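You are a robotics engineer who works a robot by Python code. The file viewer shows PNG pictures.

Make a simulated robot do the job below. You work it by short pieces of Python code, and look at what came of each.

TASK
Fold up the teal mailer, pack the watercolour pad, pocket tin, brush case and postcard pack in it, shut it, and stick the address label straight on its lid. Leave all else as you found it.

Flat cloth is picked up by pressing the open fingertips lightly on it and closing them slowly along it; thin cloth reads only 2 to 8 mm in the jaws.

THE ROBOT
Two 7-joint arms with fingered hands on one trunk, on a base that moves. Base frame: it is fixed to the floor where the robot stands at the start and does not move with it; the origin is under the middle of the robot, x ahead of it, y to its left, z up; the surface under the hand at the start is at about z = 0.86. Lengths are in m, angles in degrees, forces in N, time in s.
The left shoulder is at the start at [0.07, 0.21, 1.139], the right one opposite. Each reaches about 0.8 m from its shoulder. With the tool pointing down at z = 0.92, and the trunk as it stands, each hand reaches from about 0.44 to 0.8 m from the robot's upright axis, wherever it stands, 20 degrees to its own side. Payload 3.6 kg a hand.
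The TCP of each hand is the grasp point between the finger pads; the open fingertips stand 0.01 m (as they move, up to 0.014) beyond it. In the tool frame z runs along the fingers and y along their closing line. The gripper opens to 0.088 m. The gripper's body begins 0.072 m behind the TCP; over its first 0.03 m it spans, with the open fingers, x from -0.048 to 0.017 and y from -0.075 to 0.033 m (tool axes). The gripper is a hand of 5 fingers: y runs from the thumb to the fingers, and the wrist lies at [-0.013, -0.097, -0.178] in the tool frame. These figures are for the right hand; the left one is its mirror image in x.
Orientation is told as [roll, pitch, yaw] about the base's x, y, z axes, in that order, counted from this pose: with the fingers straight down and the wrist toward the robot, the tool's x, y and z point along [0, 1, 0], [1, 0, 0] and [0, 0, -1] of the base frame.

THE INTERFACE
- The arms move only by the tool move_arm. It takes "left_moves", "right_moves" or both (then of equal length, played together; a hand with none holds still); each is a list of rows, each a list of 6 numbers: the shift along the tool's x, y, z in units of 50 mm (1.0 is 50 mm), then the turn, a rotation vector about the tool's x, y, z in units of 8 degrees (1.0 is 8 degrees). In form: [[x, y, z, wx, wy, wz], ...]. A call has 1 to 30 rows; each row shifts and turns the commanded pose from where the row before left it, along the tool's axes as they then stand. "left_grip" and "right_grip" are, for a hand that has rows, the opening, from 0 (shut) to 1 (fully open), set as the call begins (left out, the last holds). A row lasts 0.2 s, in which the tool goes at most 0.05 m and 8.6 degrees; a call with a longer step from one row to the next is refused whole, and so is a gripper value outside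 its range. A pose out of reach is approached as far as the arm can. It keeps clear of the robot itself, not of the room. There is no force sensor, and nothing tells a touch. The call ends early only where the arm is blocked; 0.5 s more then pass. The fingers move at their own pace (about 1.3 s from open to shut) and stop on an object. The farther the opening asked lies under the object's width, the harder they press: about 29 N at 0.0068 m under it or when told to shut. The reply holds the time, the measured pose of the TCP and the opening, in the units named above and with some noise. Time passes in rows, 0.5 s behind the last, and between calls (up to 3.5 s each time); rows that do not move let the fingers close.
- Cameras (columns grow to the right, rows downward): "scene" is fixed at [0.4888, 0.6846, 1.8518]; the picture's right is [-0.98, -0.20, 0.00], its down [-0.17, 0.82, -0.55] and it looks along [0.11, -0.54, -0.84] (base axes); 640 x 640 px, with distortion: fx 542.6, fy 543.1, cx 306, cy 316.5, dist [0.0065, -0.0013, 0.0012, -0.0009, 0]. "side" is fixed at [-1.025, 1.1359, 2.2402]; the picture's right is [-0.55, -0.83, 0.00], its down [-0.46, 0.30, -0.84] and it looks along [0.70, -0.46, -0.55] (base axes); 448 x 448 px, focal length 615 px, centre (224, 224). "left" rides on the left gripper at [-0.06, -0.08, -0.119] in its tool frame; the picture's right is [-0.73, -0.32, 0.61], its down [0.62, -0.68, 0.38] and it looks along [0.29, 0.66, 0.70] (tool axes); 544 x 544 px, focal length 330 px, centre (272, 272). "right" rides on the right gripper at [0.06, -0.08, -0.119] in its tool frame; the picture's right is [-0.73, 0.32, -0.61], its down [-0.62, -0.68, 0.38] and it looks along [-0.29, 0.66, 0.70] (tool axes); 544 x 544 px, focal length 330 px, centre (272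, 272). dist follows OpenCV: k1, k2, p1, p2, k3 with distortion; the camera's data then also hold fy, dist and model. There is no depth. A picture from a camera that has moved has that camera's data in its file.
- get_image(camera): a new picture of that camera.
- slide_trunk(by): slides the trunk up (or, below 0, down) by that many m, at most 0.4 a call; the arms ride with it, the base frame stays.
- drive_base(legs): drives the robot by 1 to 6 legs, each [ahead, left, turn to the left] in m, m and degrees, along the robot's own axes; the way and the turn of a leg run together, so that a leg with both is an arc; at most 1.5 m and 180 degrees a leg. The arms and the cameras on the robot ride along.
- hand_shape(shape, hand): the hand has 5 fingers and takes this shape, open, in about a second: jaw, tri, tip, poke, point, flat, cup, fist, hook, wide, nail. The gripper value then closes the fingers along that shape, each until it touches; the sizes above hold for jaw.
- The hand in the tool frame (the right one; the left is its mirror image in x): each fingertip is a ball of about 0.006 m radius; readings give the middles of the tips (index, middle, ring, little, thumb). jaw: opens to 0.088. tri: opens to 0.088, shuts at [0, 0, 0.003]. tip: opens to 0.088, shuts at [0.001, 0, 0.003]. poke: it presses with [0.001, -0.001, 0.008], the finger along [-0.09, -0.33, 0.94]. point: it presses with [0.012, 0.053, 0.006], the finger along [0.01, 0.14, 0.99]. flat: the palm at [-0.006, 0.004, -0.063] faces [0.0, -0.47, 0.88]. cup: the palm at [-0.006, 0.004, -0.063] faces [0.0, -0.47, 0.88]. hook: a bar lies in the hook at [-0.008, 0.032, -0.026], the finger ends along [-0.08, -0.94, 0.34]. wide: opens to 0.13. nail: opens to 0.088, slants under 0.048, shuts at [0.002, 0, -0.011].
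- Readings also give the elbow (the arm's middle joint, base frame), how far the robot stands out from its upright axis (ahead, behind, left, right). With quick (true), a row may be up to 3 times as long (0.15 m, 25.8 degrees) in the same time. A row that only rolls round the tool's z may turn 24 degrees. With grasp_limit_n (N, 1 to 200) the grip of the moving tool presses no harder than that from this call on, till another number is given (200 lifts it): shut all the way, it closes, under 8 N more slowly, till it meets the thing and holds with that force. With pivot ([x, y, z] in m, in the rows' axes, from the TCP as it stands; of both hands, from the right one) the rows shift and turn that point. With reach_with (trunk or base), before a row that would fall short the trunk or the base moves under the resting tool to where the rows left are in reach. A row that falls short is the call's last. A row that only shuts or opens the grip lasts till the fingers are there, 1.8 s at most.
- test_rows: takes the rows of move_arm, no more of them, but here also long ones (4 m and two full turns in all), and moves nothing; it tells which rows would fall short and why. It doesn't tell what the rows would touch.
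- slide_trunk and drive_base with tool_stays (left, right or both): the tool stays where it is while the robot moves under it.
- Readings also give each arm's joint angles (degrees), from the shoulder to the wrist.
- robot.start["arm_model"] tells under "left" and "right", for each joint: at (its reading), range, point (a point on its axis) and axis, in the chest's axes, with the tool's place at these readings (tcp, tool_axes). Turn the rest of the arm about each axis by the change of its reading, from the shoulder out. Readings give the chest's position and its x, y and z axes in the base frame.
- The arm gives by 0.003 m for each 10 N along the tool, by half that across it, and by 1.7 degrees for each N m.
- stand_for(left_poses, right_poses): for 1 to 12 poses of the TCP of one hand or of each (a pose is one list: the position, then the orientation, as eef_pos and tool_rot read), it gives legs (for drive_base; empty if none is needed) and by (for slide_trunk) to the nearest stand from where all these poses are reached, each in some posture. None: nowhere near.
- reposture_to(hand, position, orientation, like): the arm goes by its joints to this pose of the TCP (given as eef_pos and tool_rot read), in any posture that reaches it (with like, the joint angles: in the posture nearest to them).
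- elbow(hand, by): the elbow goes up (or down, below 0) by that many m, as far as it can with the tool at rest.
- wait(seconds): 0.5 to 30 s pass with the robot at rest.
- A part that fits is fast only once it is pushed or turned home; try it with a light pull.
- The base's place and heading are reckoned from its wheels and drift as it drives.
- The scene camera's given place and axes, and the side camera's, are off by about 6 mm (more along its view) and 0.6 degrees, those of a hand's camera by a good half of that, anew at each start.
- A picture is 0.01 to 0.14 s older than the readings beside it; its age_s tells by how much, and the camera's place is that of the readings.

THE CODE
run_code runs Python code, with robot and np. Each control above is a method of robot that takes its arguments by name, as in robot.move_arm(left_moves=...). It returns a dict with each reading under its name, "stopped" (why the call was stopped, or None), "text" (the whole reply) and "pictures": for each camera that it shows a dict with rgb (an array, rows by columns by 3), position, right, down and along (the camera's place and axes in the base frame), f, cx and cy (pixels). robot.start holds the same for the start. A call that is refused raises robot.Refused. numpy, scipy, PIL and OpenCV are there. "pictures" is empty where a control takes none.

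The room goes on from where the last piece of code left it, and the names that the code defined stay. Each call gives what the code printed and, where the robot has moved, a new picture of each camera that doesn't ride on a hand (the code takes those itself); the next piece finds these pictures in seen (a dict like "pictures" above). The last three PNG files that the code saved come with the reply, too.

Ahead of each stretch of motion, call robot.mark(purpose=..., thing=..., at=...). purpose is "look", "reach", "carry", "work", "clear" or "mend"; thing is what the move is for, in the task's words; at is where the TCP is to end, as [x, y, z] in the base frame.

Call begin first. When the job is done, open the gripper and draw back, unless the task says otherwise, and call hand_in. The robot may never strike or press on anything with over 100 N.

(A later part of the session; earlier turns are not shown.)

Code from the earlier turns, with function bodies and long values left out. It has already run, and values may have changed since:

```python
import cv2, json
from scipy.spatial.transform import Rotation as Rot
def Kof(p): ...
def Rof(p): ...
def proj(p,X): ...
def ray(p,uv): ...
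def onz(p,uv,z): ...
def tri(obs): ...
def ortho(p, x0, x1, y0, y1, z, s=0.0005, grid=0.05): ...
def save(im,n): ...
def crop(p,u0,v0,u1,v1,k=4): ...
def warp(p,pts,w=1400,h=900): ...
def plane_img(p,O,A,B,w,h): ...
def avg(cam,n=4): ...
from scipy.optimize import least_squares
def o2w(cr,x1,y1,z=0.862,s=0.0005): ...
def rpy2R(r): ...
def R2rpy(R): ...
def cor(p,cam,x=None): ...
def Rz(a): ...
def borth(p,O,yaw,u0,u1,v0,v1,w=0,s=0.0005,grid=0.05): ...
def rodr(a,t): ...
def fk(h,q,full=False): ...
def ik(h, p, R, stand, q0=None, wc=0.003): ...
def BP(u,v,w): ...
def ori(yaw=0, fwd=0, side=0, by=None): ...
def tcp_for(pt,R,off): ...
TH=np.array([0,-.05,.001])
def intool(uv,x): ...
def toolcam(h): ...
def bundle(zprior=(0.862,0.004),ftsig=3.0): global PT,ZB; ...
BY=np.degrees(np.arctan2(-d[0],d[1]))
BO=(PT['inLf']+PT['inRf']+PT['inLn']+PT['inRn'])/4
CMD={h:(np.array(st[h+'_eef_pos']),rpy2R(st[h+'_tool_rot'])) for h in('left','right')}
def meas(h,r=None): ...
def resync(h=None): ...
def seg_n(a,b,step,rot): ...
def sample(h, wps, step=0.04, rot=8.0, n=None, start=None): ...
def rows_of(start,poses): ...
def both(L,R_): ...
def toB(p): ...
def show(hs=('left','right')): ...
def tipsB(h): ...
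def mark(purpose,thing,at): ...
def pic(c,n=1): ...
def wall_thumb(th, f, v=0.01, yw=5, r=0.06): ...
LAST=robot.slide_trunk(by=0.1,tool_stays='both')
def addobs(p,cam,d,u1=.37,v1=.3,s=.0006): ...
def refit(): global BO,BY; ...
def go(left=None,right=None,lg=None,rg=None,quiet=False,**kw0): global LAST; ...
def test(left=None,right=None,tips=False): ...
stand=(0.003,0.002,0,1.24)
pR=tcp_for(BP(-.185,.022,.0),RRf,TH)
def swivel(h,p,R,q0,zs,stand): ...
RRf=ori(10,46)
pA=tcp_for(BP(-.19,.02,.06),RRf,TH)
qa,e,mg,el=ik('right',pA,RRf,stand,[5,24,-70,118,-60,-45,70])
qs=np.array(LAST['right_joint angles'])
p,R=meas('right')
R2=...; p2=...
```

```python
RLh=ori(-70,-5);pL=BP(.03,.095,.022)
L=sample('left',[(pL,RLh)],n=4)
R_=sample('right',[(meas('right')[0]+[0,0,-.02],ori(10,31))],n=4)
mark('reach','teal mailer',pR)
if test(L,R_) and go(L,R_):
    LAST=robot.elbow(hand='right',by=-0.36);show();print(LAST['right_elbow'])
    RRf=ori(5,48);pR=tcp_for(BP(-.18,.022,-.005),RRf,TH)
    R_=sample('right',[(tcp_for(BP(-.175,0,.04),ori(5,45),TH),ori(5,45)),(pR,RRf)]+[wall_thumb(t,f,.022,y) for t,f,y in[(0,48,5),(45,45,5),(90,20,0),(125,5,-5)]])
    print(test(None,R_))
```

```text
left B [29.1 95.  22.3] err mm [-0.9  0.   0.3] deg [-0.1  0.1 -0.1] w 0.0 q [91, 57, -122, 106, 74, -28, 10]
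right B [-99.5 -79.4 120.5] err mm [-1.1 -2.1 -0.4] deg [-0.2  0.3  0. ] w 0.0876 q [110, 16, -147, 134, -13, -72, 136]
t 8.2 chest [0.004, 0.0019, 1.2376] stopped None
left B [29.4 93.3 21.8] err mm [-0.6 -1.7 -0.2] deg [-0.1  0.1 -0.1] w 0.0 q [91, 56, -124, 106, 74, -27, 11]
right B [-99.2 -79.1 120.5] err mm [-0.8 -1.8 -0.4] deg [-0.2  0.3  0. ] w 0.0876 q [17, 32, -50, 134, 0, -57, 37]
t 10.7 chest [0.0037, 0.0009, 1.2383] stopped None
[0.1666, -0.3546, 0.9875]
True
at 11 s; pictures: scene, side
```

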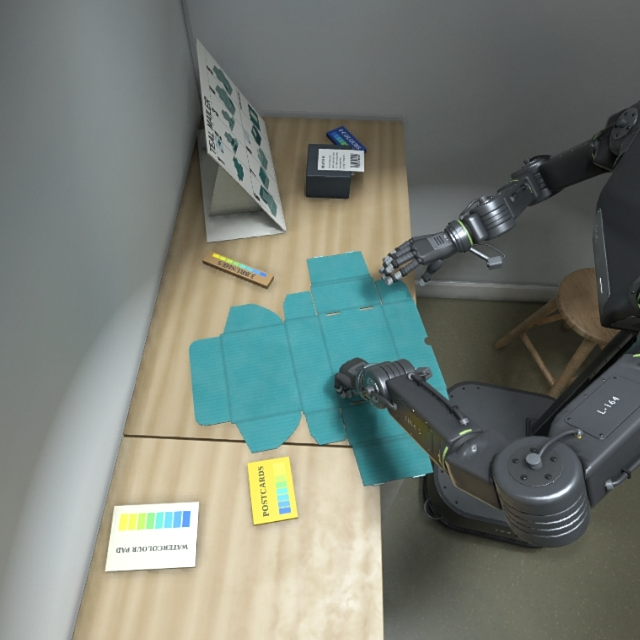

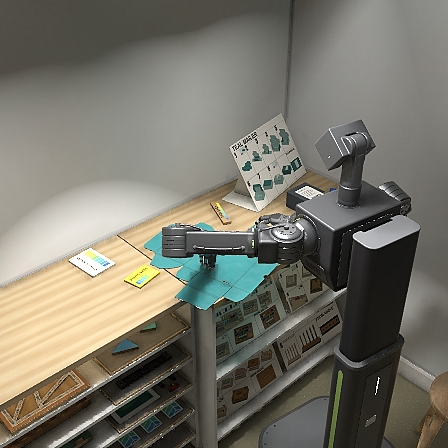

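```python
resync('right')
RRf=ori(5,48);pR=tcp_for(BP(-.172,.022,-.008),RRf,TH)
R_=sample('right',[(tcp_for(BP(-.172,0.0,.04),ori(5,45),TH),ori(5,45)),(pR,RRf,.02)],step=.03)
L=sample('left',[(BP(.03,.095,.006),RLh)],n=len(R_))
mark('reach','teal mailer',pR)
go(L,R_)
print(np.round(tipsB('left')*1000,1),np.round(tipsB('right')*1000,1))
P2={c:avg(c,2) for c in['left','right']}
save(np.hstack([P2['left']['rgb'],P2['right']['rgb']]),'c1.png')
```

```text
left B [28.5 94.3  8.3] err mm [-1.5 -0.7  2.3] deg [-0.1 -0.2  0.1] w 0.0 q [89, 55, -124, 104, 73, -25, 11]
right B [-139.3   26.1   29.3] err mm [ 0.1  1.3 -0.6] deg [-0.2  0.1 -0.1] w 0.0877 q [-17, 12, -49, 115, -70, -24, 64]
t 12.4 chest [-0.0001, 0.0, 1.2387] stopped None
[[ 22.9  93.7   6.5]
 [ 36.1  97.5   5.3]
 [ 51.1  99.5   8.3]
 [ 63.4 101.5  18. ]
 [ 30.8  89.6   8.6]] [[-105.7   34.5   63.8]
 [-102.6   20.8   64.4]
 [-104.2    6.8   66.6]
 [-116.4   -8.7   74.8]
 [-172.1   22.8   -9. ]]
at 12 s; pictures: scene, side, c1.png
```

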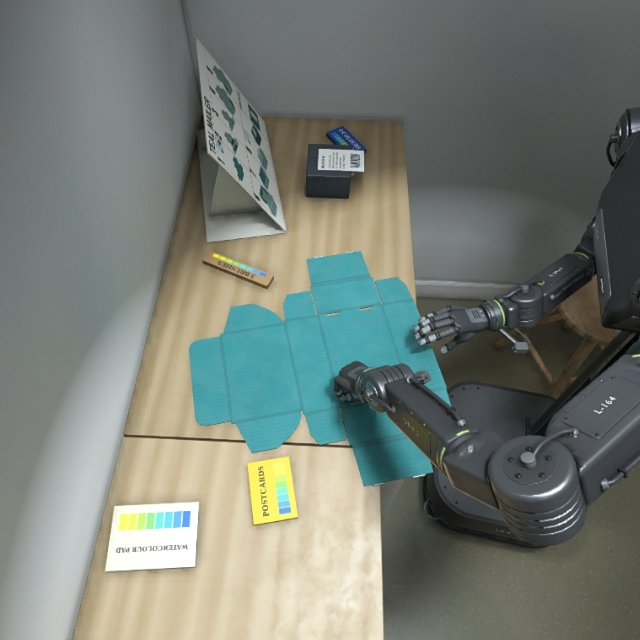

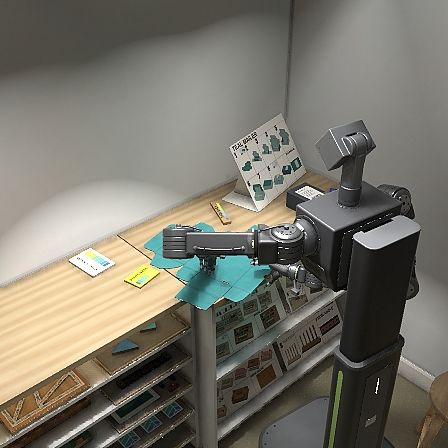

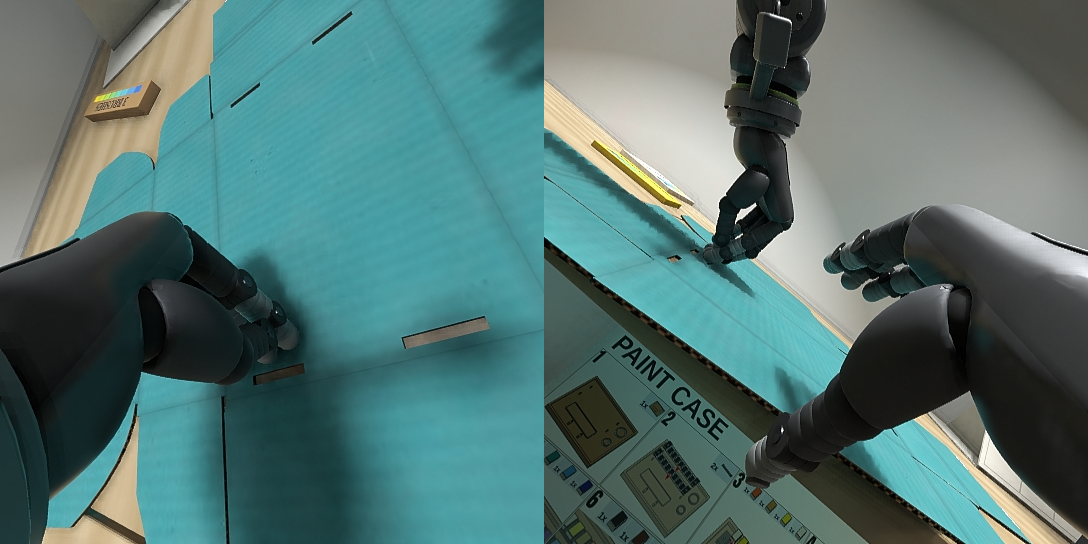

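```python
pre=(tcp_for(BP(-.152,.022,-.024),RRf,TH),RRf,.015)
wps=[pre]+[wall_thumb(t,f,.022,y)+(.012,) for t,f,y in[(0,48,5),(15,48,5),(30,48,5),(45,45,5),(60,38,3),(75,30,1),(90,22,0),(105,15,-3),(120,8,-5)]]
R_=sample('right',wps,rot=6)
mark('work','teal mailer front wall',R_[-1][0])
print(len(R_))
if test(None,R_): go(None,R_)
print(np.round(tipsB('right')*1000,1))
P3={c:avg(c,1) for c in['left','right']}
save(np.hstack([P3['left']['rgb'],P3['right']['rgb']]),'c1.png')
```

```text
16
right B [ 0.4 18.9 64.1] err mm [-0.3  1.2  1.2] deg [-0.   0.1  0. ] w 0.0828 q [26, -8, -50, 96, -10, -81, 33]
t 16.2 chest [0.0022, 0.0004, 1.2397] stopped None
[[ 49.1  20.   68.6]
 [ 49.7   6.   67.8]
 [ 47.9  -7.7  71.2]
 [ 41.5 -21.6  86.2]
 [-50.4  23.9  55.7]]
at 16 s; pictures: scene, side, c1.png
```

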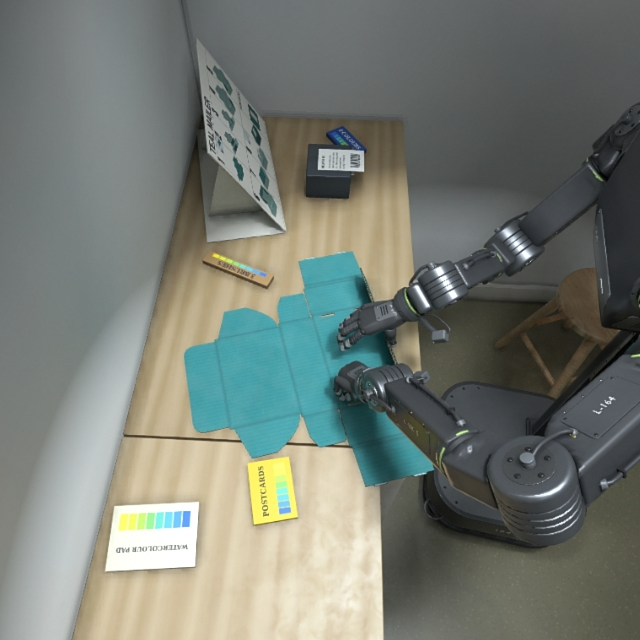

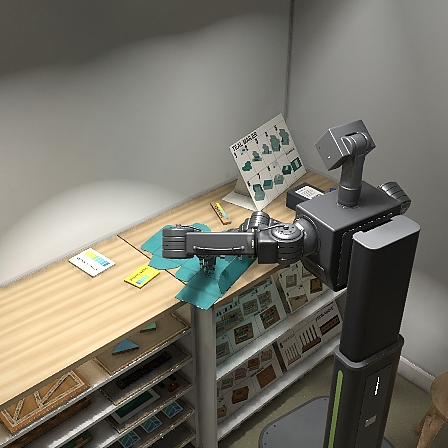

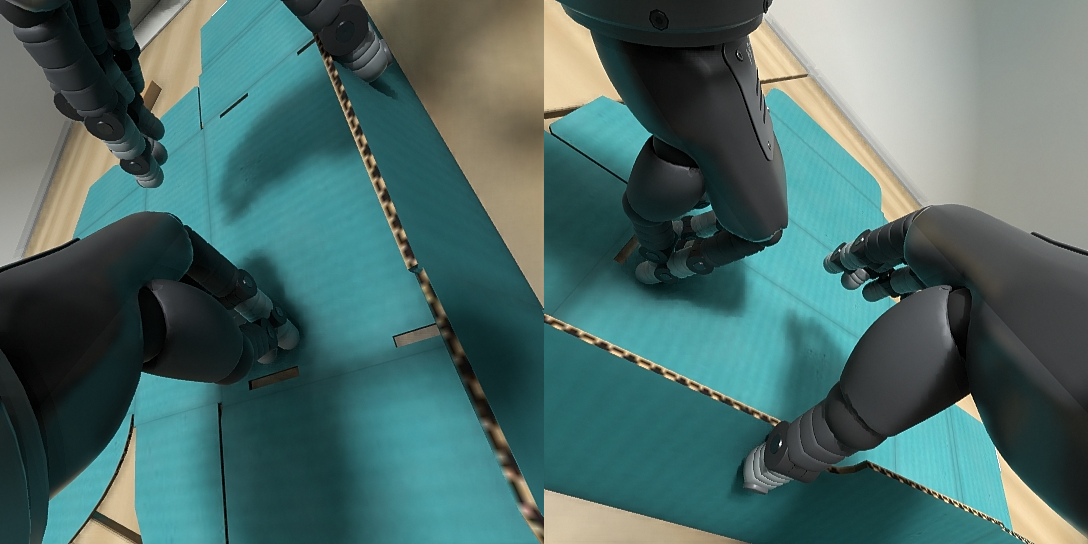

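```python
mm=1e-3
def PAN():
    D={}
    D['base']=(None,None,None,[(-72,-113.5),(72,-113.5),(72,113.5),(-72,113.5)])
    D['F']=('base',(-72,0),(0,1),[(-72,-110.5),(-72,110.5),(-147,110.5),(-147,-110.5)])
    D['K']=('base',(72,0),(0,-1),[(72,-110.5),(72,110.5),(147,110.5),(147,-110.5)])
    D['L']=('K',(147,0),(0,-1),[(147,-102.5),(147,102.5),(287,102.5),(287,-102.5)])
    D['T']=('L',(287,0),(0,-1),[(287,-97.5),(287,97.5),(338,97.5),(351,92),(356,80),(356,-80),(351,-92),(338,-97.5)])
    for s,n in((1,'l'),(-1,'r')):
        f=lambda P:[(a,s*b) for a,b in P]
        D['W'+n]=('L',(0,s*102.5),(s,0),f([(149,102.5),(153,119),(166,137),(186,154),(208,168.5),(256,168.5),(280,102.5)]))
        D['b'+n]=('K',(0,s*110.5),(s,0),f([(74.5,110.5),(74.5,174),(78,177.5),(128,177.5),(141,154),(144,110.5)]))
        D['f'+n]=('F',(0,s*110.5),(s,0),f([(-74.5,110.5),(-74.5,174),(-78,177.5),(-128,177.5),(-141,154),(-144,110.5)]))
        D['A'+n]=('base',(0,s*113.5),(s,0),f([(-72.5,113.5),(72.5,113.5),(72.5,189),(-72.5,189)]))
        D['B'+n]=('A'+n,(0,s*189),(s,0),f([(-68.5,189),(68.5,189),(68.5,195.3),(-68.5,195.3)]))
        D['C'+n]=('B'+n,(0,s*195.3),(s,0),f([(-68.5,195.3),(68.5,195.3),(65,268),(-65,268)]))
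    return D
PN=PAN();TH2=0.0009
M=dict(x=BO[0],y=BO[1],z=BO[2]-TH2,yaw=BY,roll=0.,pitch=0.,**{k:0. for k in PN if k!='base'})
def frames(M):
    T={'base':(Rz(M['yaw'])@Rot.from_euler('xy',[M['roll'],M['pitch']],degrees=True).as_matrix(),np.array([M['x'],M['y'],M['z']]))}
    for k,(par,pt,ax,_) in PN.items():
        if par is None: continue
        R,t=T[par];Ri=rodr(np.array([ax[0],ax[1],0.]),np.radians(M[k]));c=np.array([pt[0],pt[1],0])*mm
        T[k]=(R@Ri,t+R@(c-Ri@c))
    return T
def mp(M,k,u,v,n=0,T=None):
    R,t=(T or frames(M))[k];return R@np.array([u,v,n])*mm+t
def polys(M):
    T=frames(M);return {k:np.c_[np.array(PN[k][3])*mm,np.zeros(len(PN[k][3]))]@T[k][0].T+T[k][1] for k in PN}
def overlay(p,M,k=2,box=None,extra=None,only=None):
    im=p['rgb'];u0,v0=0,0
    if box: u0,v0,u1,v1=box;im=im[v0:v1,u0:u1]
    im=np.ascontiguousarray(cv2.resize(im,None,fx=k,fy=k,interpolation=cv2.INTER_CUBIC))
    for n,Pg in polys(M).items():
        if only and n not in only: continue
        for a,b in zip(Pg,np.roll(Pg,-1,0)):
            X=a+np.linspace(0,1,12)[:,None]*(b-a);X=X[(X-p['position'])@p['along']>0.02]
            if len(X)>1:
                uv=(proj(p,X)-[u0,v0]+.5)*k-.5
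                cv2.polylines(im,[np.int32(np.clip(uv,-9000,9000)*8)],False,(255,60,60),1,cv2.LINE_AA,3)
    for X in (extra if extra is not None else []):
        uv=(proj(p,X)-[u0,v0]+.5)*k-.5;cv2.circle(im,tuple(int(x) for x in uv),3,(255,255,0),-1)
    return im
def tealness(p):
    a=p['rgb'].astype(np.float32);return cv2.GaussianBlur(((a[...,1]+a[...,2])/2-a[...,0])/(a.sum(2)/3+25),(0,0),.7)
def visible(p,X,Pg,skip):
    o=p['position'];ok=np.ones(len(X),bool)
    for n,G in Pg.items():
        if n==skip: continue
        nr=np.cross(G[1]-G[0],G[-1]-G[0]);nr/=np.linalg.norm(nr);d=X-o;t=((G[0]-o)@nr)/(d@nr+1e-12)
        H=o+d*t[:,None];s=np.array([np.cross(b-a,H-a)@nr for a,b in zip(G,np.roll(G,-1,0))])
        ok&=~((np.all(s>=0,0)|np.all(s<=0,0))&(t>0)&((1-t)*np.linalg.norm(d,axis=1)>.004))
    return ok
def autofit(M,pics,free,rng=(10,6,4,3),picks=(),only=None,verbose=True):
    # picks: (picture, panel, (u,v), pixel)
    M=dict(M);tl=[tealness(p) for p in pics];sc=np.array([.001 if k in'xyz' else .5 for k in free])
    from scipy.ndimage import map_coordinates as mc
    for rg in rng:
        Pg=polys(M);items=[]
        for p,t in zip(pics,tl):
            rgp=rg*(1 if p['f']>400 else 2.0)
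            for n,G in Pg.items():
                if only and n not in only: continue
                F=np.array(PN[n][3],float);cen=G.mean(0)
                for i in range(len(G)):
                    j=(i+1)%len(G);ln=np.linalg.norm(F[j]-F[i]);m=int(ln/7)
                    if m<1: continue
                    s=((np.arange(m)+.5)/m)[:,None];X=G[i]+s*(G[j]-G[i]);Fl=F[i]+s*(F[j]-F[i])
                    ok=((X-p['position'])@p['along']>.03)&visible(p,X,Pg,n)
                    if not ok.any(): continue
                    X,Fl=X[ok],Fl[ok];uv=proj(p,X);tg=proj(p,X+(G[j]-G[i])*.01)-uv;tg/=np.linalg.norm(tg,axis=1,keepdims=True);nr=tg[:,::-1]*[1,-1]
                    nr*=np.sign(np.sum(nr*(uv-proj(p,X+(cen-X)*.02)),1))[:,None]
                    ds=np.arange(-rgp-2,rgp+2.01,.25);Q=uv[:,None]+ds[None,:,None]*nr[:,None]
                    ins=(Q.min((1,2))>1)&(Q.max((1,2))<t.shape[0]-2)
                    pr=mc(t,[Q[...,1],Q[...,0]],order=1);g=pr[:,:-8]-pr[:,8:];b=g.argmax(1);gm=g.max(1)
                    for a in np.where(ins&(gm>.25)&(b>0)&(b<g.shape[1]-1))[0]:
                        outv=pr[a,b[a]+8:b[a]+16].min()
                        if outv<-.04: items.append((p,n,Fl[a],uv[a]+ds[b[a]+4]*nr[a],nr[a]))
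        grp={}
        for p,n,f,q,nr in items: grp.setdefault((id(p),n),[p,n,[],[],[]]);g=grp[(id(p),n)];g[2].append(f);g[3].append(q);g[4].append(nr)
        x0=np.array([M[k] for k in free])
        def res(x):
            M2=dict(M);M2.update(zip(free,x));T=frames(M2);r=[]
            for p,n,f,q,nr in grp.values():
                X=np.c_[np.array(f)*mm,np.zeros(len(f))]@T[n][0].T+T[n][1];r.append(np.sum((proj(p,X)-q)*nr,1)*(1 if p['f']>400 else .5))
            for p,n,f,q in picks: r.append((proj(p,mp(M2,n,*f,T=T))-q)*(2 if p['f']>400 else 1))
            r.append((x-x0)/sc*.03);return np.concatenate(r)
        s=least_squares(res,x0,loss='cauchy' if rg<8 else 'soft_l1',f_scale=1.0,x_scale=sc);M.update(zip(free,s.x))
    if verbose:
        cnt={}
        for it in items: cnt[it[1]]=cnt.get(it[1],0)+1
        print({k:(round(M[k],4) if k in'xyz' else round(M[k],1)) for k in free},'n',cnt,'med',round(float(np.median(abs(s.fun))),2))
    return M
def setB(M):
    global BO,BY
    BO=np.array([M['x'],M['y'],ZB]);BY=M['yaw']
Sc=pic('scene',2);Lc=cor(P3['left'],'left');Rc=cor(P3['right'],'right')
M.update(yaw=BY+3.5,x=M['x']+.006,F=118)
M=autofit(M,[Sc],['x','y','yaw'],only=['L','T','Wl','Wr','bl','br','Ar','Cr','Cl'])
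M=autofit(M,[Sc,Lc,Rc],['x','y','yaw','F','fl','fr'])
save(np.hstack([overlay(Sc,M,2,(175,230,447,502)),overlay(Lc,M,1),overlay(Rc,M,1)]),'c1.png')
```

```text
{'x': np.float64(0.5005), 'y': np.float64(0.1111), 'yaw': np.float64(25.6)} n {'L': 2, 'T': 42, 'Wl': 26, 'bl': 15, 'Cl': 17, 'Wr': 26, 'br': 15, 'Ar': 1, 'Cr': 38} med 0.26
{'x': np.float64(0.5005), 'y': np.float64(0.1114), 'yaw': np.float64(25.6), 'F': np.float64(108.8), 'fl': np.float64(0.9), 'fr': np.float64(3.0)} n {'F': 69, 'L': 9, 'T': 82, 'Wl': 35, 'bl': 31, 'Al': 1, 'Cl': 17, 'Wr': 46, 'br': 23, 'fr': 5, 'Ar': 5, 'Cr': 68, 'base': 34, 'fl': 7, 'Br': 2, 'K': 1} med 0.25
at 16 s; pictures: c1.png
```

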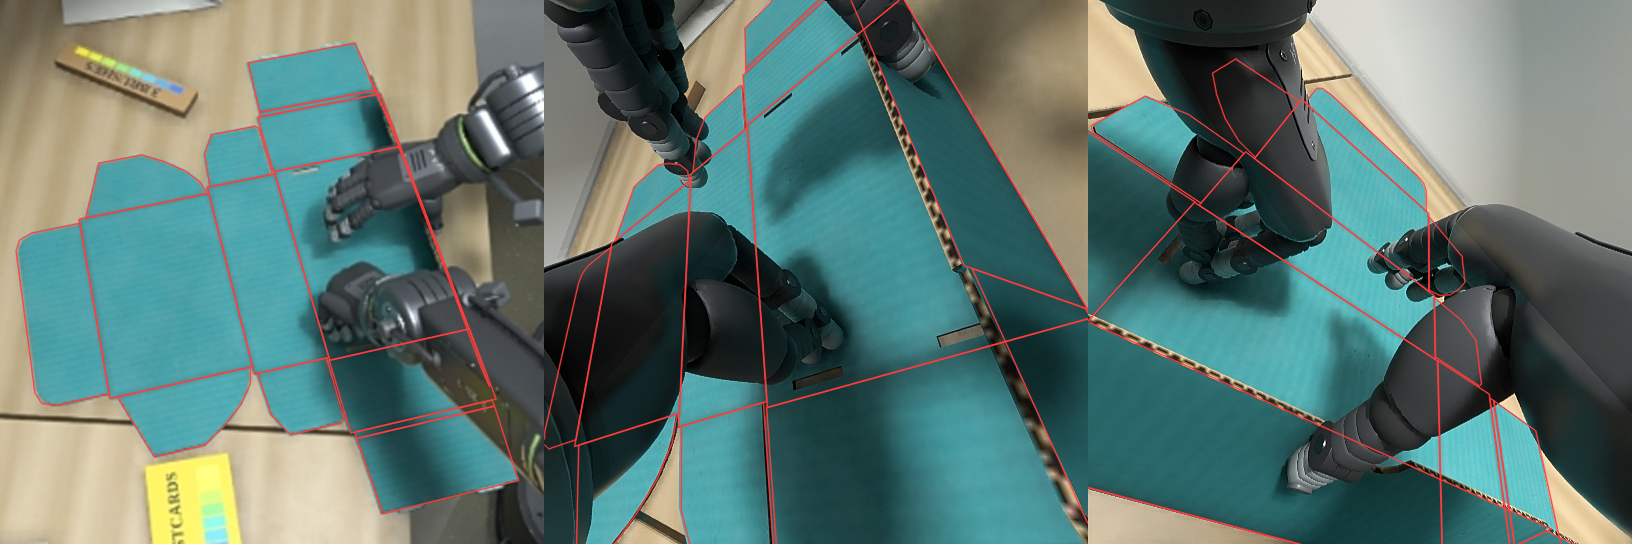

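```python
setB(M)
Rp_=ori(0,15);pp=BP(-.078,.025,.05)
R_=sample('right',[(pp,Rp_)],step=.02)
mark('reach','teal mailer front wall',pp)
if test(None,R_): go(None,R_)
Sc=pic('scene',1);Lc=pic('left');Rc=pic('right')
def scan(M,pics,k,vals,free,only):
    for v in vals:
        M2=dict(M);M2[k]=v;autofit(M2,pics,free,rng=(8,4),only=only)
scan(M,[Lc,Rc],'F',[60,75,90,105],['F'],['F'])
save(np.hstack([overlay(Sc,M,2,(175,230,447,502)),overlay(Lc,M,1),overlay(Rc,M,1)]),'c1.png')
```

```text
right B [-77.1  24.7  49.3] err mm [ 0.9 -0.3 -0.7] deg [-0.1 -0.4 -0.1] w 0.0834 q [20, 7, -61, 114, -11, -76, 40]
t 17.7 chest [0.0025, 0.0004, 1.2401] stopped None
{'F': np.float64(58.7)} n {'F': 20} med 2.82
{'F': np.float64(72.4)} n {'F': 13} med 3.5
{'F': np.float64(100.2)} n {'F': 8} med 3.62
{'F': np.float64(100.7)} n {'F': 8} med 3.62
at 18 s; pictures: scene, side, c1.png
```

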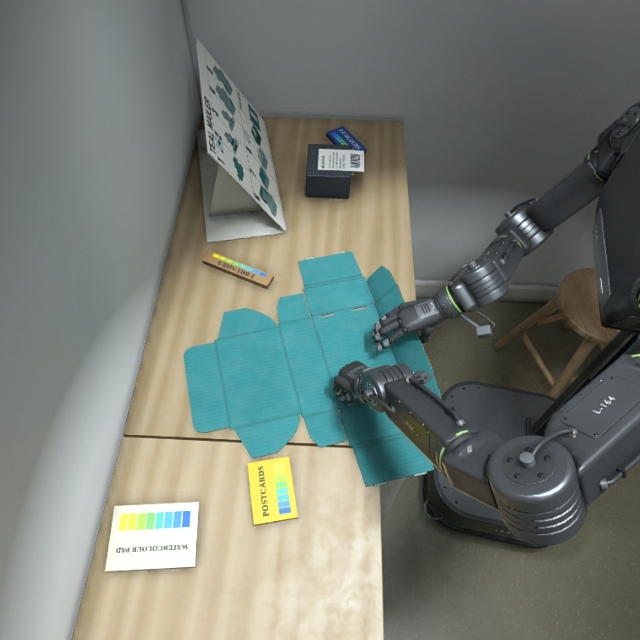

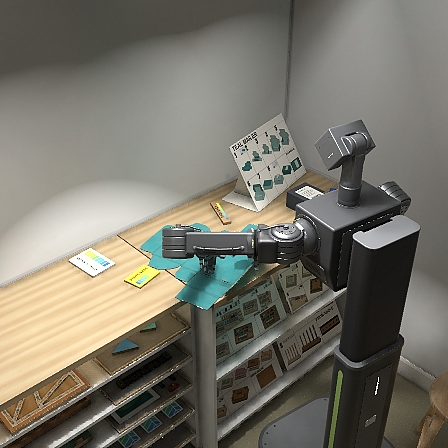

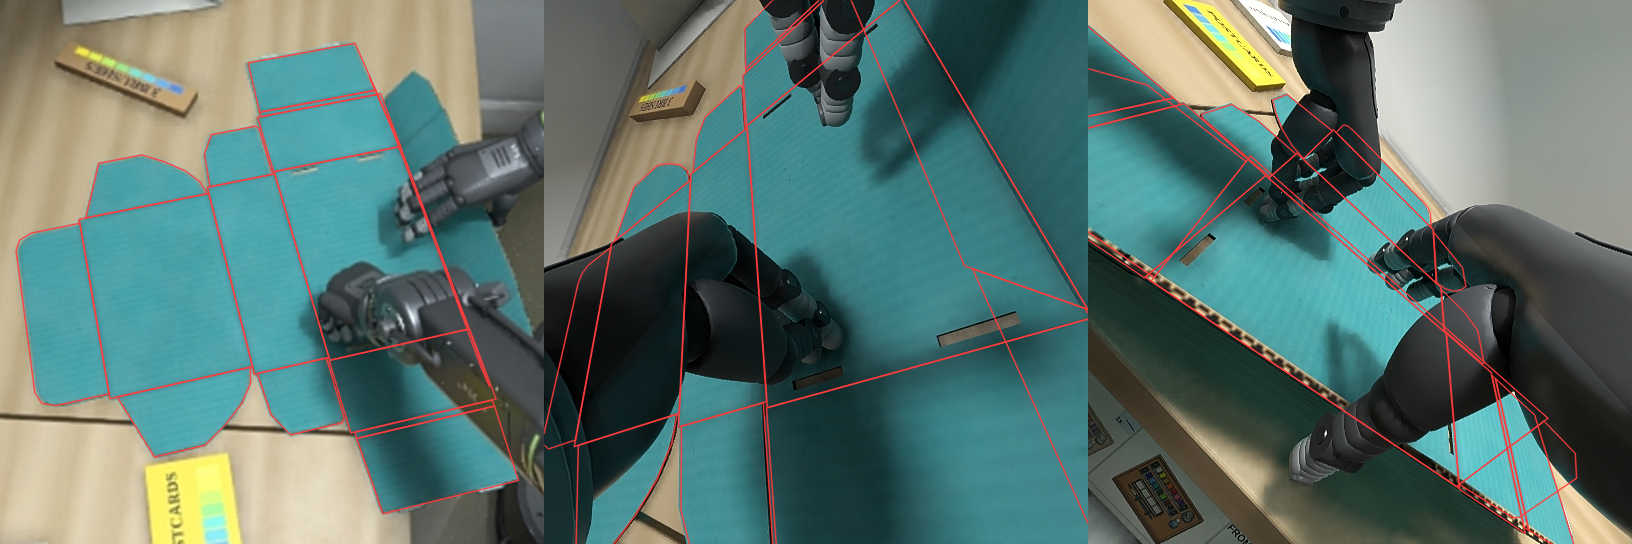

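```python
M['F']=55;M['fl']=M['fr']=0
M=autofit(M,[Sc,Rc],['F'],only=['F','fr'])
print(np.round(tipsB('right')*1000,1),np.round(toB(mp(M,'F',-147,0))*1000,1))
save(np.hstack([overlay(Sc,M,4,(340,250,476,386)),overlay(Rc,M,2,(100,272,372,544))]),'c1.png')
```

```text
{'F': np.float64(53.6)} n {'F': 37, 'fr': 22} med 1.0
[[ -29.7   30.1   60. ]
 [ -27.8   16.2   59.5]
 [ -28.9    2.4   62.9]
 [ -35.9  -12.    77.2]
 [-123.9   25.1   34.2]] [-116.5    0.    59.4]
at 18 s; pictures: c1.png
```

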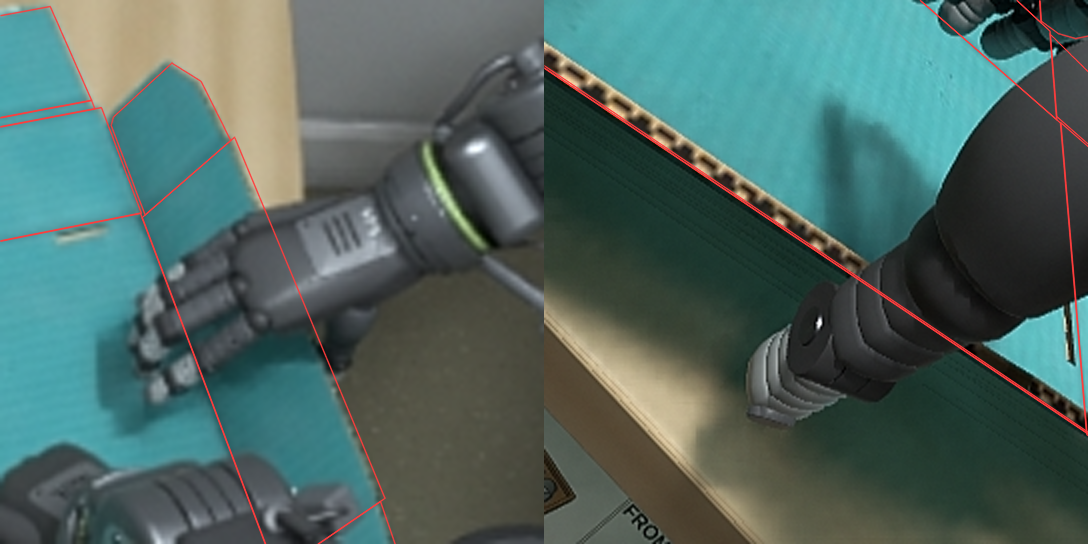

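```python
wps=[wall_thumb(t,f,.022,y,r=.056)+(.016,) for t,f,y in[(80,15,0),(100,15,0),(120,15,0),(140,15,0)]]
R_=sample('right',wps,rot=6)
mark('work','teal mailer front wall',R_[-1][0])
if test(None,R_): go(None,R_);show(['left'])
print(np.round(tipsB('right')*1000,1))
Sc=pic('scene',1);Lc=pic('left');Rc=pic('right')
M['F']=138
M=autofit(M,[Sc,Lc,Rc],['x','y','yaw','F'])
save(np.hstack([overlay(Lc,M,1),overlay(Rc,M,1)]),'c1.png')
```

```text
right B [14.3 22.6 55. ] err mm [0.2 0.6 0.2] deg [-0.3 -0.   0. ] w 0.0881 q [31, -2, -57, 94, -4, -69, 37]
t 19.7 chest [0.0021, 0.0009, 1.2395] stopped None
left B [26.3 93.3  8.3] err mm [ 0.3 -1.   2.4] deg [-0.  -0.3  0.1] w 0.0 q [89, 55, -124, 104, 72, -25, 12]
t 19.7 chest [0.0021, 0.0009, 1.2395] stopped None
[[ 61.8  28.   65.4]
 [ 63.8  14.1  64.9]
 [ 62.7   0.4  68.3]
 [ 55.8 -14.   82.6]
 [-35.4  21.3  40.5]]
{'x': np.float64(0.507), 'y': np.float64(0.1128), 'yaw': np.float64(28.3), 'F': np.float64(133.6)} n {'base': 41, 'F': 49, 'L': 2, 'T': 66, 'Wl': 34, 'bl': 33, 'Al': 1, 'Cl': 14, 'Wr': 36, 'br': 34, 'fr': 12, 'Ar': 20, 'Cr': 64, 'K': 1, 'fl': 5, 'Br': 2} med 0.25
at 20 s; pictures: scene, side, c1.png
```

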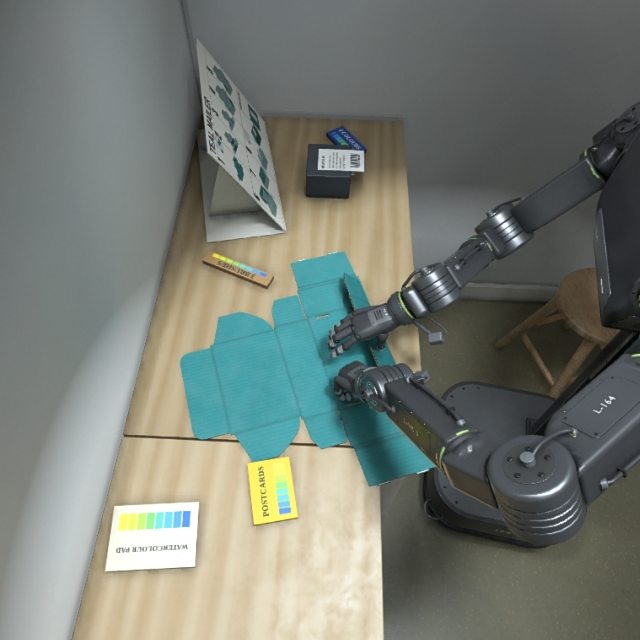

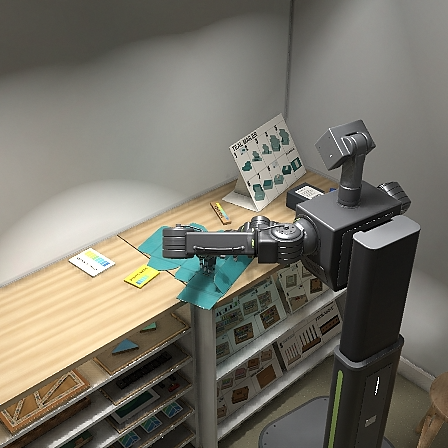

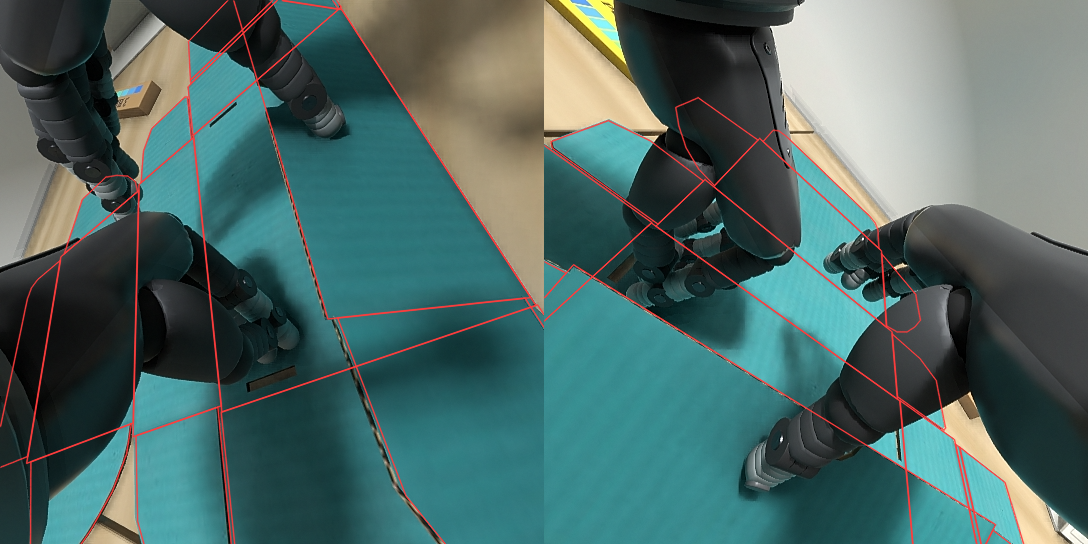

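```python
setB(M)
wps=[wall_thumb(t,f,.022,y,r=.054)+(.010,) for t,f,y in[(150,15,-2),(166,15,-2)]]
R_=sample('right',wps,rot=6)
mark('work','teal mailer front wall',R_[-1][0])
if test(None,R_): go(None,R_);show(['left'])
print(np.round(tipsB('right')*1000,1))
Sc=pic('scene',1);Lc=pic('left');Rc=pic('right')
M['F']=163
M=autofit(M,[Sc,Lc,Rc],['x','y','yaw','F'])
save(np.hstack([overlay(Lc,M,1),overlay(Rc,M,1)]),'c1.png')
```

```text
right B [22.8 23.2 44.7] err mm [-3.8  2.9 11.3] deg [-0.7  1.3  0.2] w 0.0881 q [36, -2, -59, 88, 0, -66, 39]
t 21.1 chest [-0.0006, 0.0004, 1.2393] stopped None
left B [21.4 93.6  7.3] err mm [-2.6 -1.2  1.4] deg [-0.  -0.3  0.1] w 0.0 q [89, 55, -124, 104, 73, -25, 11]
t 21.1 chest [-0.0006, 0.0004, 1.2393] stopped None
[[ 70.7  27.2  53.9]
 [ 72.2  13.2  53.3]
 [ 70.7  -0.6  56.7]
 [ 63.7 -14.7  71.1]
 [-33.9  24.7  33.8]]
{'x': np.float64(0.5096), 'y': np.float64(0.1132), 'yaw': np.float64(29.2), 'F': np.float64(182.9)} n {'base': 46, 'F': 43, 'L': 2, 'T': 65, 'Wl': 34, 'bl': 30, 'Al': 2, 'Cl': 14, 'Wr': 35, 'br': 36, 'fr': 9, 'Ar': 15, 'Cr': 56, 'K': 1, 'fl': 3, 'Br': 1} med 0.26
at 21 s; pictures: scene, side, c1.png
```

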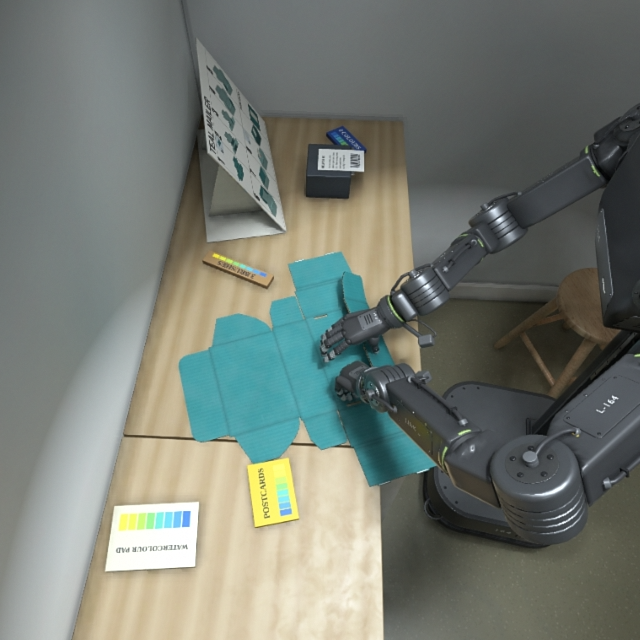

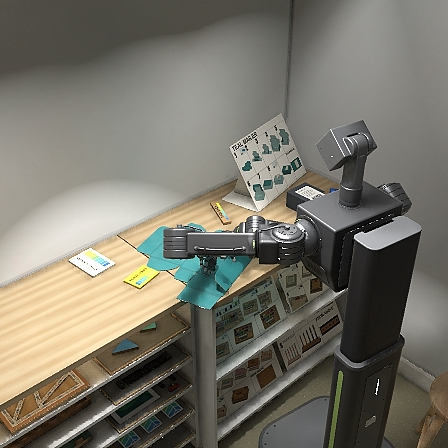

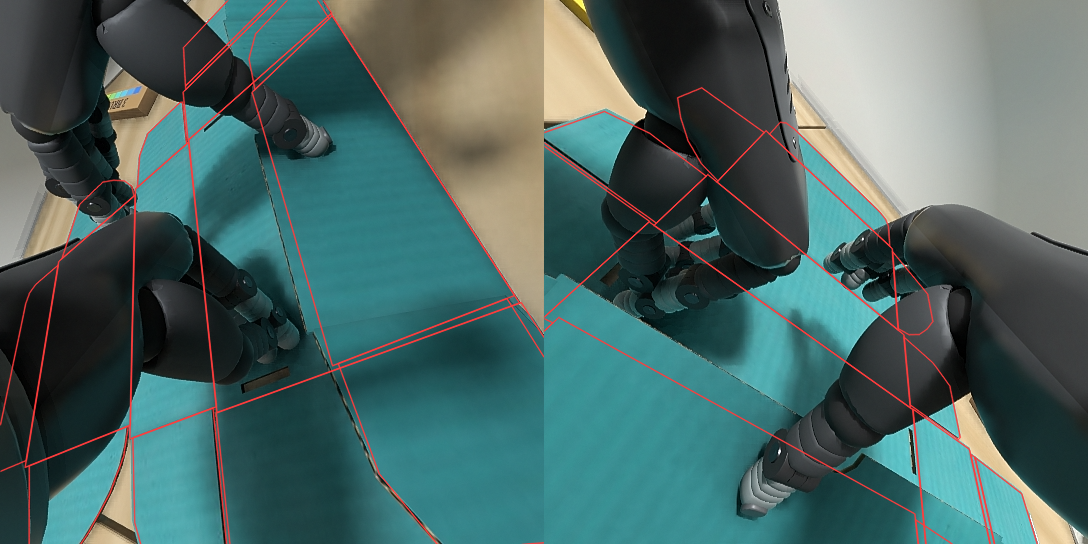

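```python
M['F']=146;M=autofit(M,[Lc,Rc],['F'],only=['F','fl'],rng=(6,3));setB(M)
Rp_=ori(0,15);pp=BP(-.08,.025,.05)
R_=sample('right',[wall_thumb(135,15,.022,0,r=.056),wall_thumb(100,15,.022,0,r=.056),(pp,Rp_)],step=.025)
mark('reach','teal mailer front wall',pp)
if test(None,R_): go(None,R_)
Sc=pic('scene',1);Lc=pic('left');Rc=pic('right')
print(np.round(tipsB('right')*1000,1))
scan(M,[Sc],'F',[55,70,85],['F'],['F','fr'])
M['F']=70
save(np.hstack([overlay(Sc,M,4,(340,250,476,386)),overlay(Lc,M,1),overlay(Rc,M,1)]),'c1.png')
```

```text
{'F': np.float64(96.1)} n {'F': 3} med 0.16
right B [-79.3  26.7  49.9] err mm [ 0.7  1.7 -0.1] deg [-0.1 -0.4 -0. ] w 0.0868 q [25, 11, -63, 114, -5, -74, 41]
t 22.9 chest [0.0041, 0.0005, 1.2386] stopped None
[[ -31.9   32.2   60.6]
 [ -30.    18.3   60.1]
 [ -31.1    4.5   63.5]
 [ -38.1   -9.8   77.8]
 [-127.    26.8   36.2]]
{'F': np.float64(55.0)} n {} med 0.0
{'F': np.float64(89.4)} n {'F': 22, 'fr': 13} med 1.45
{'F': np.float64(89.5)} n {'F': 22, 'fr': 13} med 1.46
at 23 s; pictures: scene, side, c1.png
```

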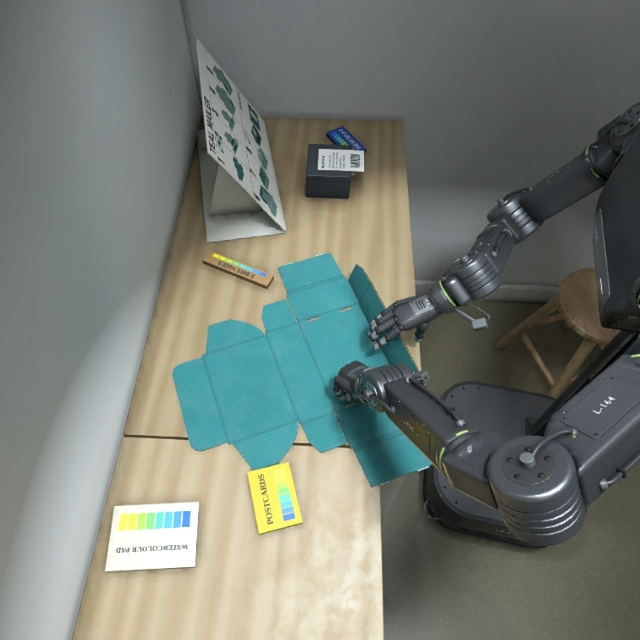

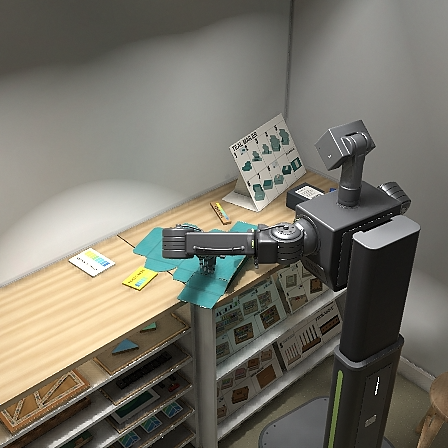

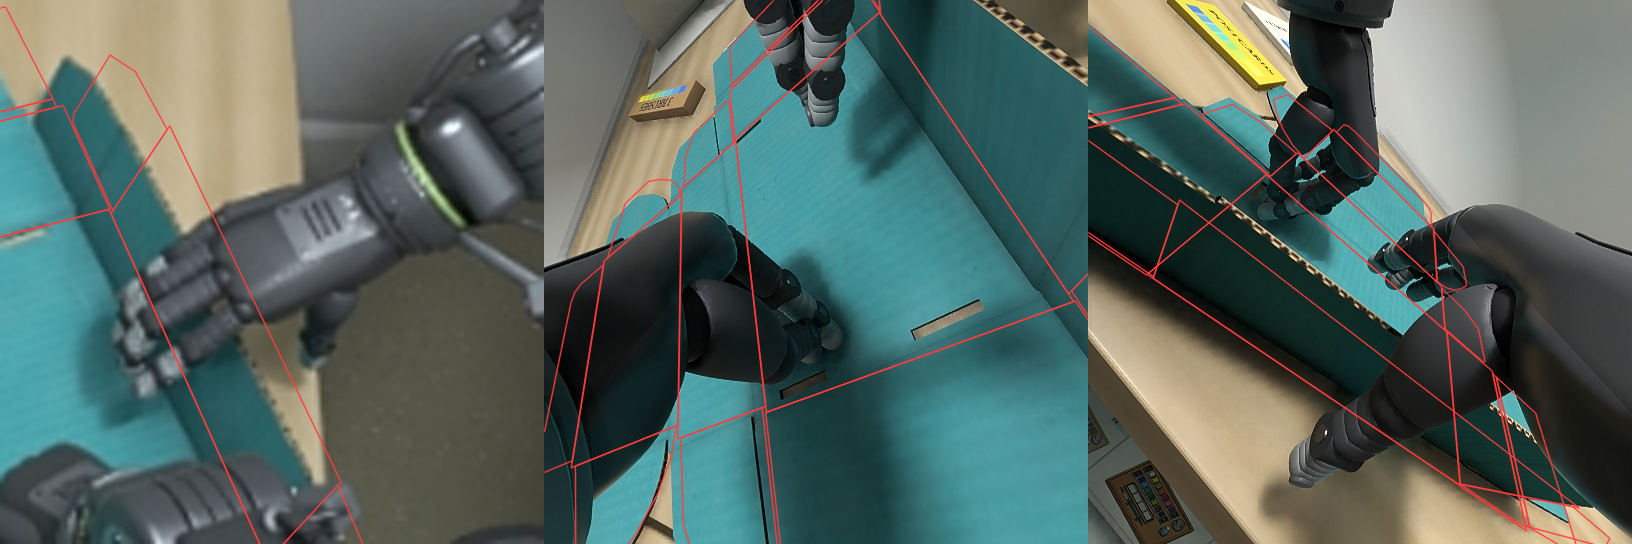

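```python
M.update(yaw=33,x=.517,y=.117,F=80)
M=autofit(M,[Sc],['x','y','yaw'],only=['L','T','Wl','Wr','bl','br','Ar','Cr','Cl'])
M=autofit(M,[Sc,Lc,Rc],['x','y','yaw','F','fr','fl']);setB(M)
save(np.hstack([overlay(Sc,M,2,(165,230,437,502)),overlay(Lc,M,1),overlay(Rc,M,1)]),'c1.png')
print(np.round(tipsB('left')*1000,1))
```

```text
{'x': np.float64(0.5208), 'y': np.float64(0.1178), 'yaw': np.float64(32.1)} n {'L': 2, 'T': 42, 'Wl': 25, 'bl': 15, 'Cl': 12, 'Wr': 26, 'br': 15, 'Ar': 1, 'Cr': 38} med 0.25
{'x': np.float64(0.5209), 'y': np.float64(0.1182), 'yaw': np.float64(32.0), 'F': np.float64(72.0), 'fr': np.float64(-0.6), 'fl': np.float64(0.0)} n {'F': 43, 'L': 8, 'T': 64, 'Wl': 46, 'bl': 34, 'Al': 5, 'Cl': 21, 'Wr': 47, 'br': 31, 'fr': 23, 'Ar': 13, 'Cr': 70, 'K': 1, 'Br': 4, 'base': 1, 'fl': 5} med 0.51
[[10.4 94.4  5.9]
 [24.1 96.1  4.8]
 [39.2 95.8  7.7]
 [51.7 95.9 17.5]
 [17.6 89.1  8.1]]
at 23 s; pictures: c1.png
```

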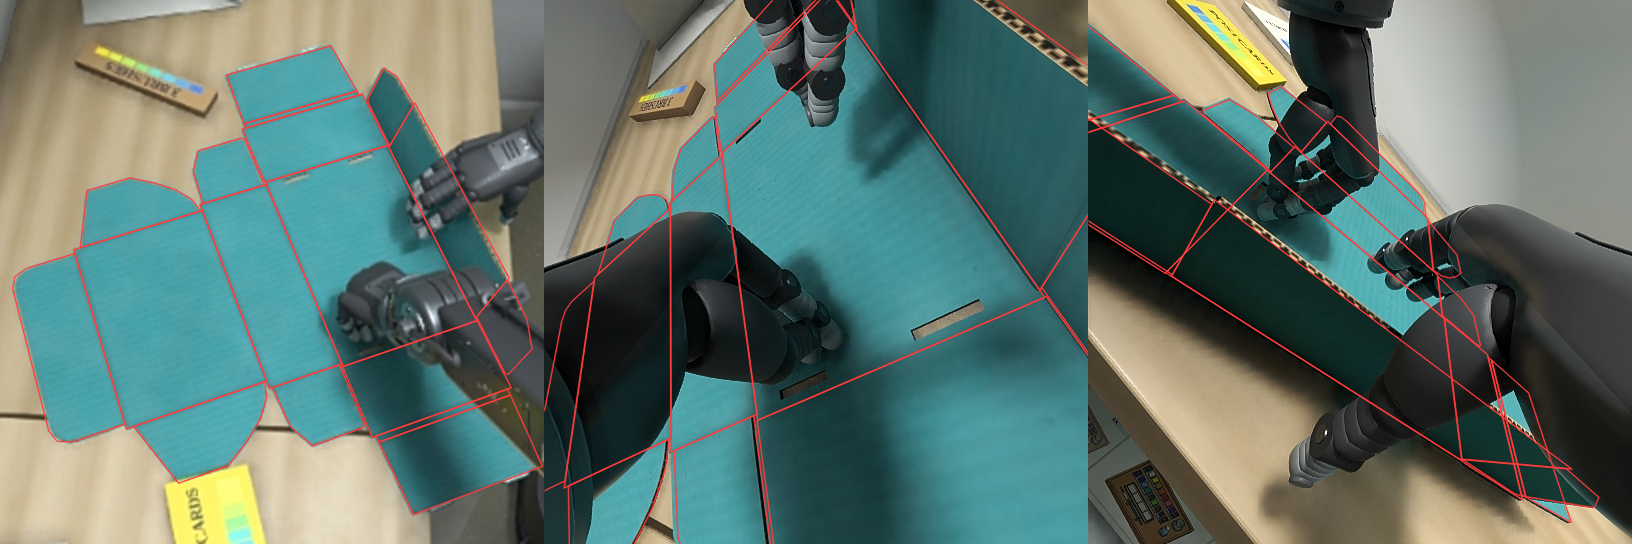

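```python
print(onz(Sc,[[248,470],[289,462],[299,524],[259,534]],0.876))
Rp_=ori(0,18);pp=mp(M,'F',-72-52,70)
R_=sample('right',[(CMD['right'][0],CMD['right'][1],.001),(pp,Rp_)],n=5)
R_=[CMD['right']]*2+R_
L=sample('left',[(BP(.025,.105,.06),CMD['left'][1],.03),(BP(.06,.27,.075),ori(-88,0))],n=7)
mark('reach','teal mailer front wall',pp)
if test(L,R_) and go(L,R_):
    go(None,[CMD['right']],rg=0.0)
    LAST=robot.hand_shape(shape='flat',hand='left');show()
    print(LAST['left_fingertips'],LAST['right_fingertips'])
Sc=pic('scene',1);Lc=pic('left');Rc=pic('right')
M=autofit(M,[Sc,Lc,Rc],['x','y','yaw','F'])
save(np.hstack([overlay(Sc,M,2,(165,230,437,502)),overlay(Lc,M,1),overlay(Rc,M,1)]),'c1.png')
```

```text
[[0.6573104  0.40075427 0.876     ]
 [0.5881771  0.37096955 0.876     ]
 [0.54710793 0.47238869 0.876     ]
 [0.60996262 0.50229995 0.876     ]]
left B [ 59.2 269.5  73.8] err mm [-0.8 -0.5 -1.2] deg [-0.3  0.2  0.1] w 0.0 q [92, 86, -114, 102, 119, -43, -59]
right B [-87.2  71.5  48.3] err mm [ 0.8  1.5 -0.2] deg [-0.3  0.1 -0.1] w 0.0868 q [24, 7, -66, 112, -9, -71, 42]
t 24.8 chest [0.0016, 0.0012, 1.2397] stopped None
right B [-86.4  70.2  48.9] err mm [1.6 0.2 0.4] deg [-0.3 -0.1 -0. ] w 0.0 q [24, 7, -66, 112, -10, -71, 42]
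t 28.5 chest [0.0016, 0.0014, 1.2397] stopped None
left B [ 59.  269.6  73.6] err mm [-1.  -0.4 -1.4] deg [-0.2  0.2  0.1] w 0.0 q [92, 86, -114, 102, 119, -43, -59]
right B [-86.5  70.   49. ] err mm [ 1.5 -0.   0.5] deg [-0.3 -0.1 -0. ] w 0.0 q [24, 7, -66, 112, -10, -71, 42]
t 29.4 chest [0.0016, 0.0012, 1.2397] stopped None
[[-0.0109, 0.077, -0.016], [0.0086, 0.0852, -0.0122], [0.0269, 0.078, -0.0163], [0.0471, 0.0585, -0.0252], [-0.0361, 0.0461, -0.0384]] [[0.0047, 0.002, 0.0028], [-0.0108, 0.0006, 0.0017], [-0.0223, -0.0006, -0.0009], [-0.0352, -0.0007, -0.0111], [0.0013, -0.0074, 0.0018]]
{'x': np.float64(0.5185), 'y': np.float64(0.1048), 'yaw': np.float64(25.1), 'F': np.float64(69.7)} n {'F': 40, 'L': 9, 'T': 69, 'Wl': 50, 'bl': 39, 'fl': 40, 'Al': 14, 'Cl': 66, 'Wr': 52, 'br': 34, 'fr': 16, 'Ar': 11, 'Cr': 81, 'K': 2, 'Bl': 1, 'Br': 7} med 0.38
at 29 s; pictures: scene, side, c1.png
```

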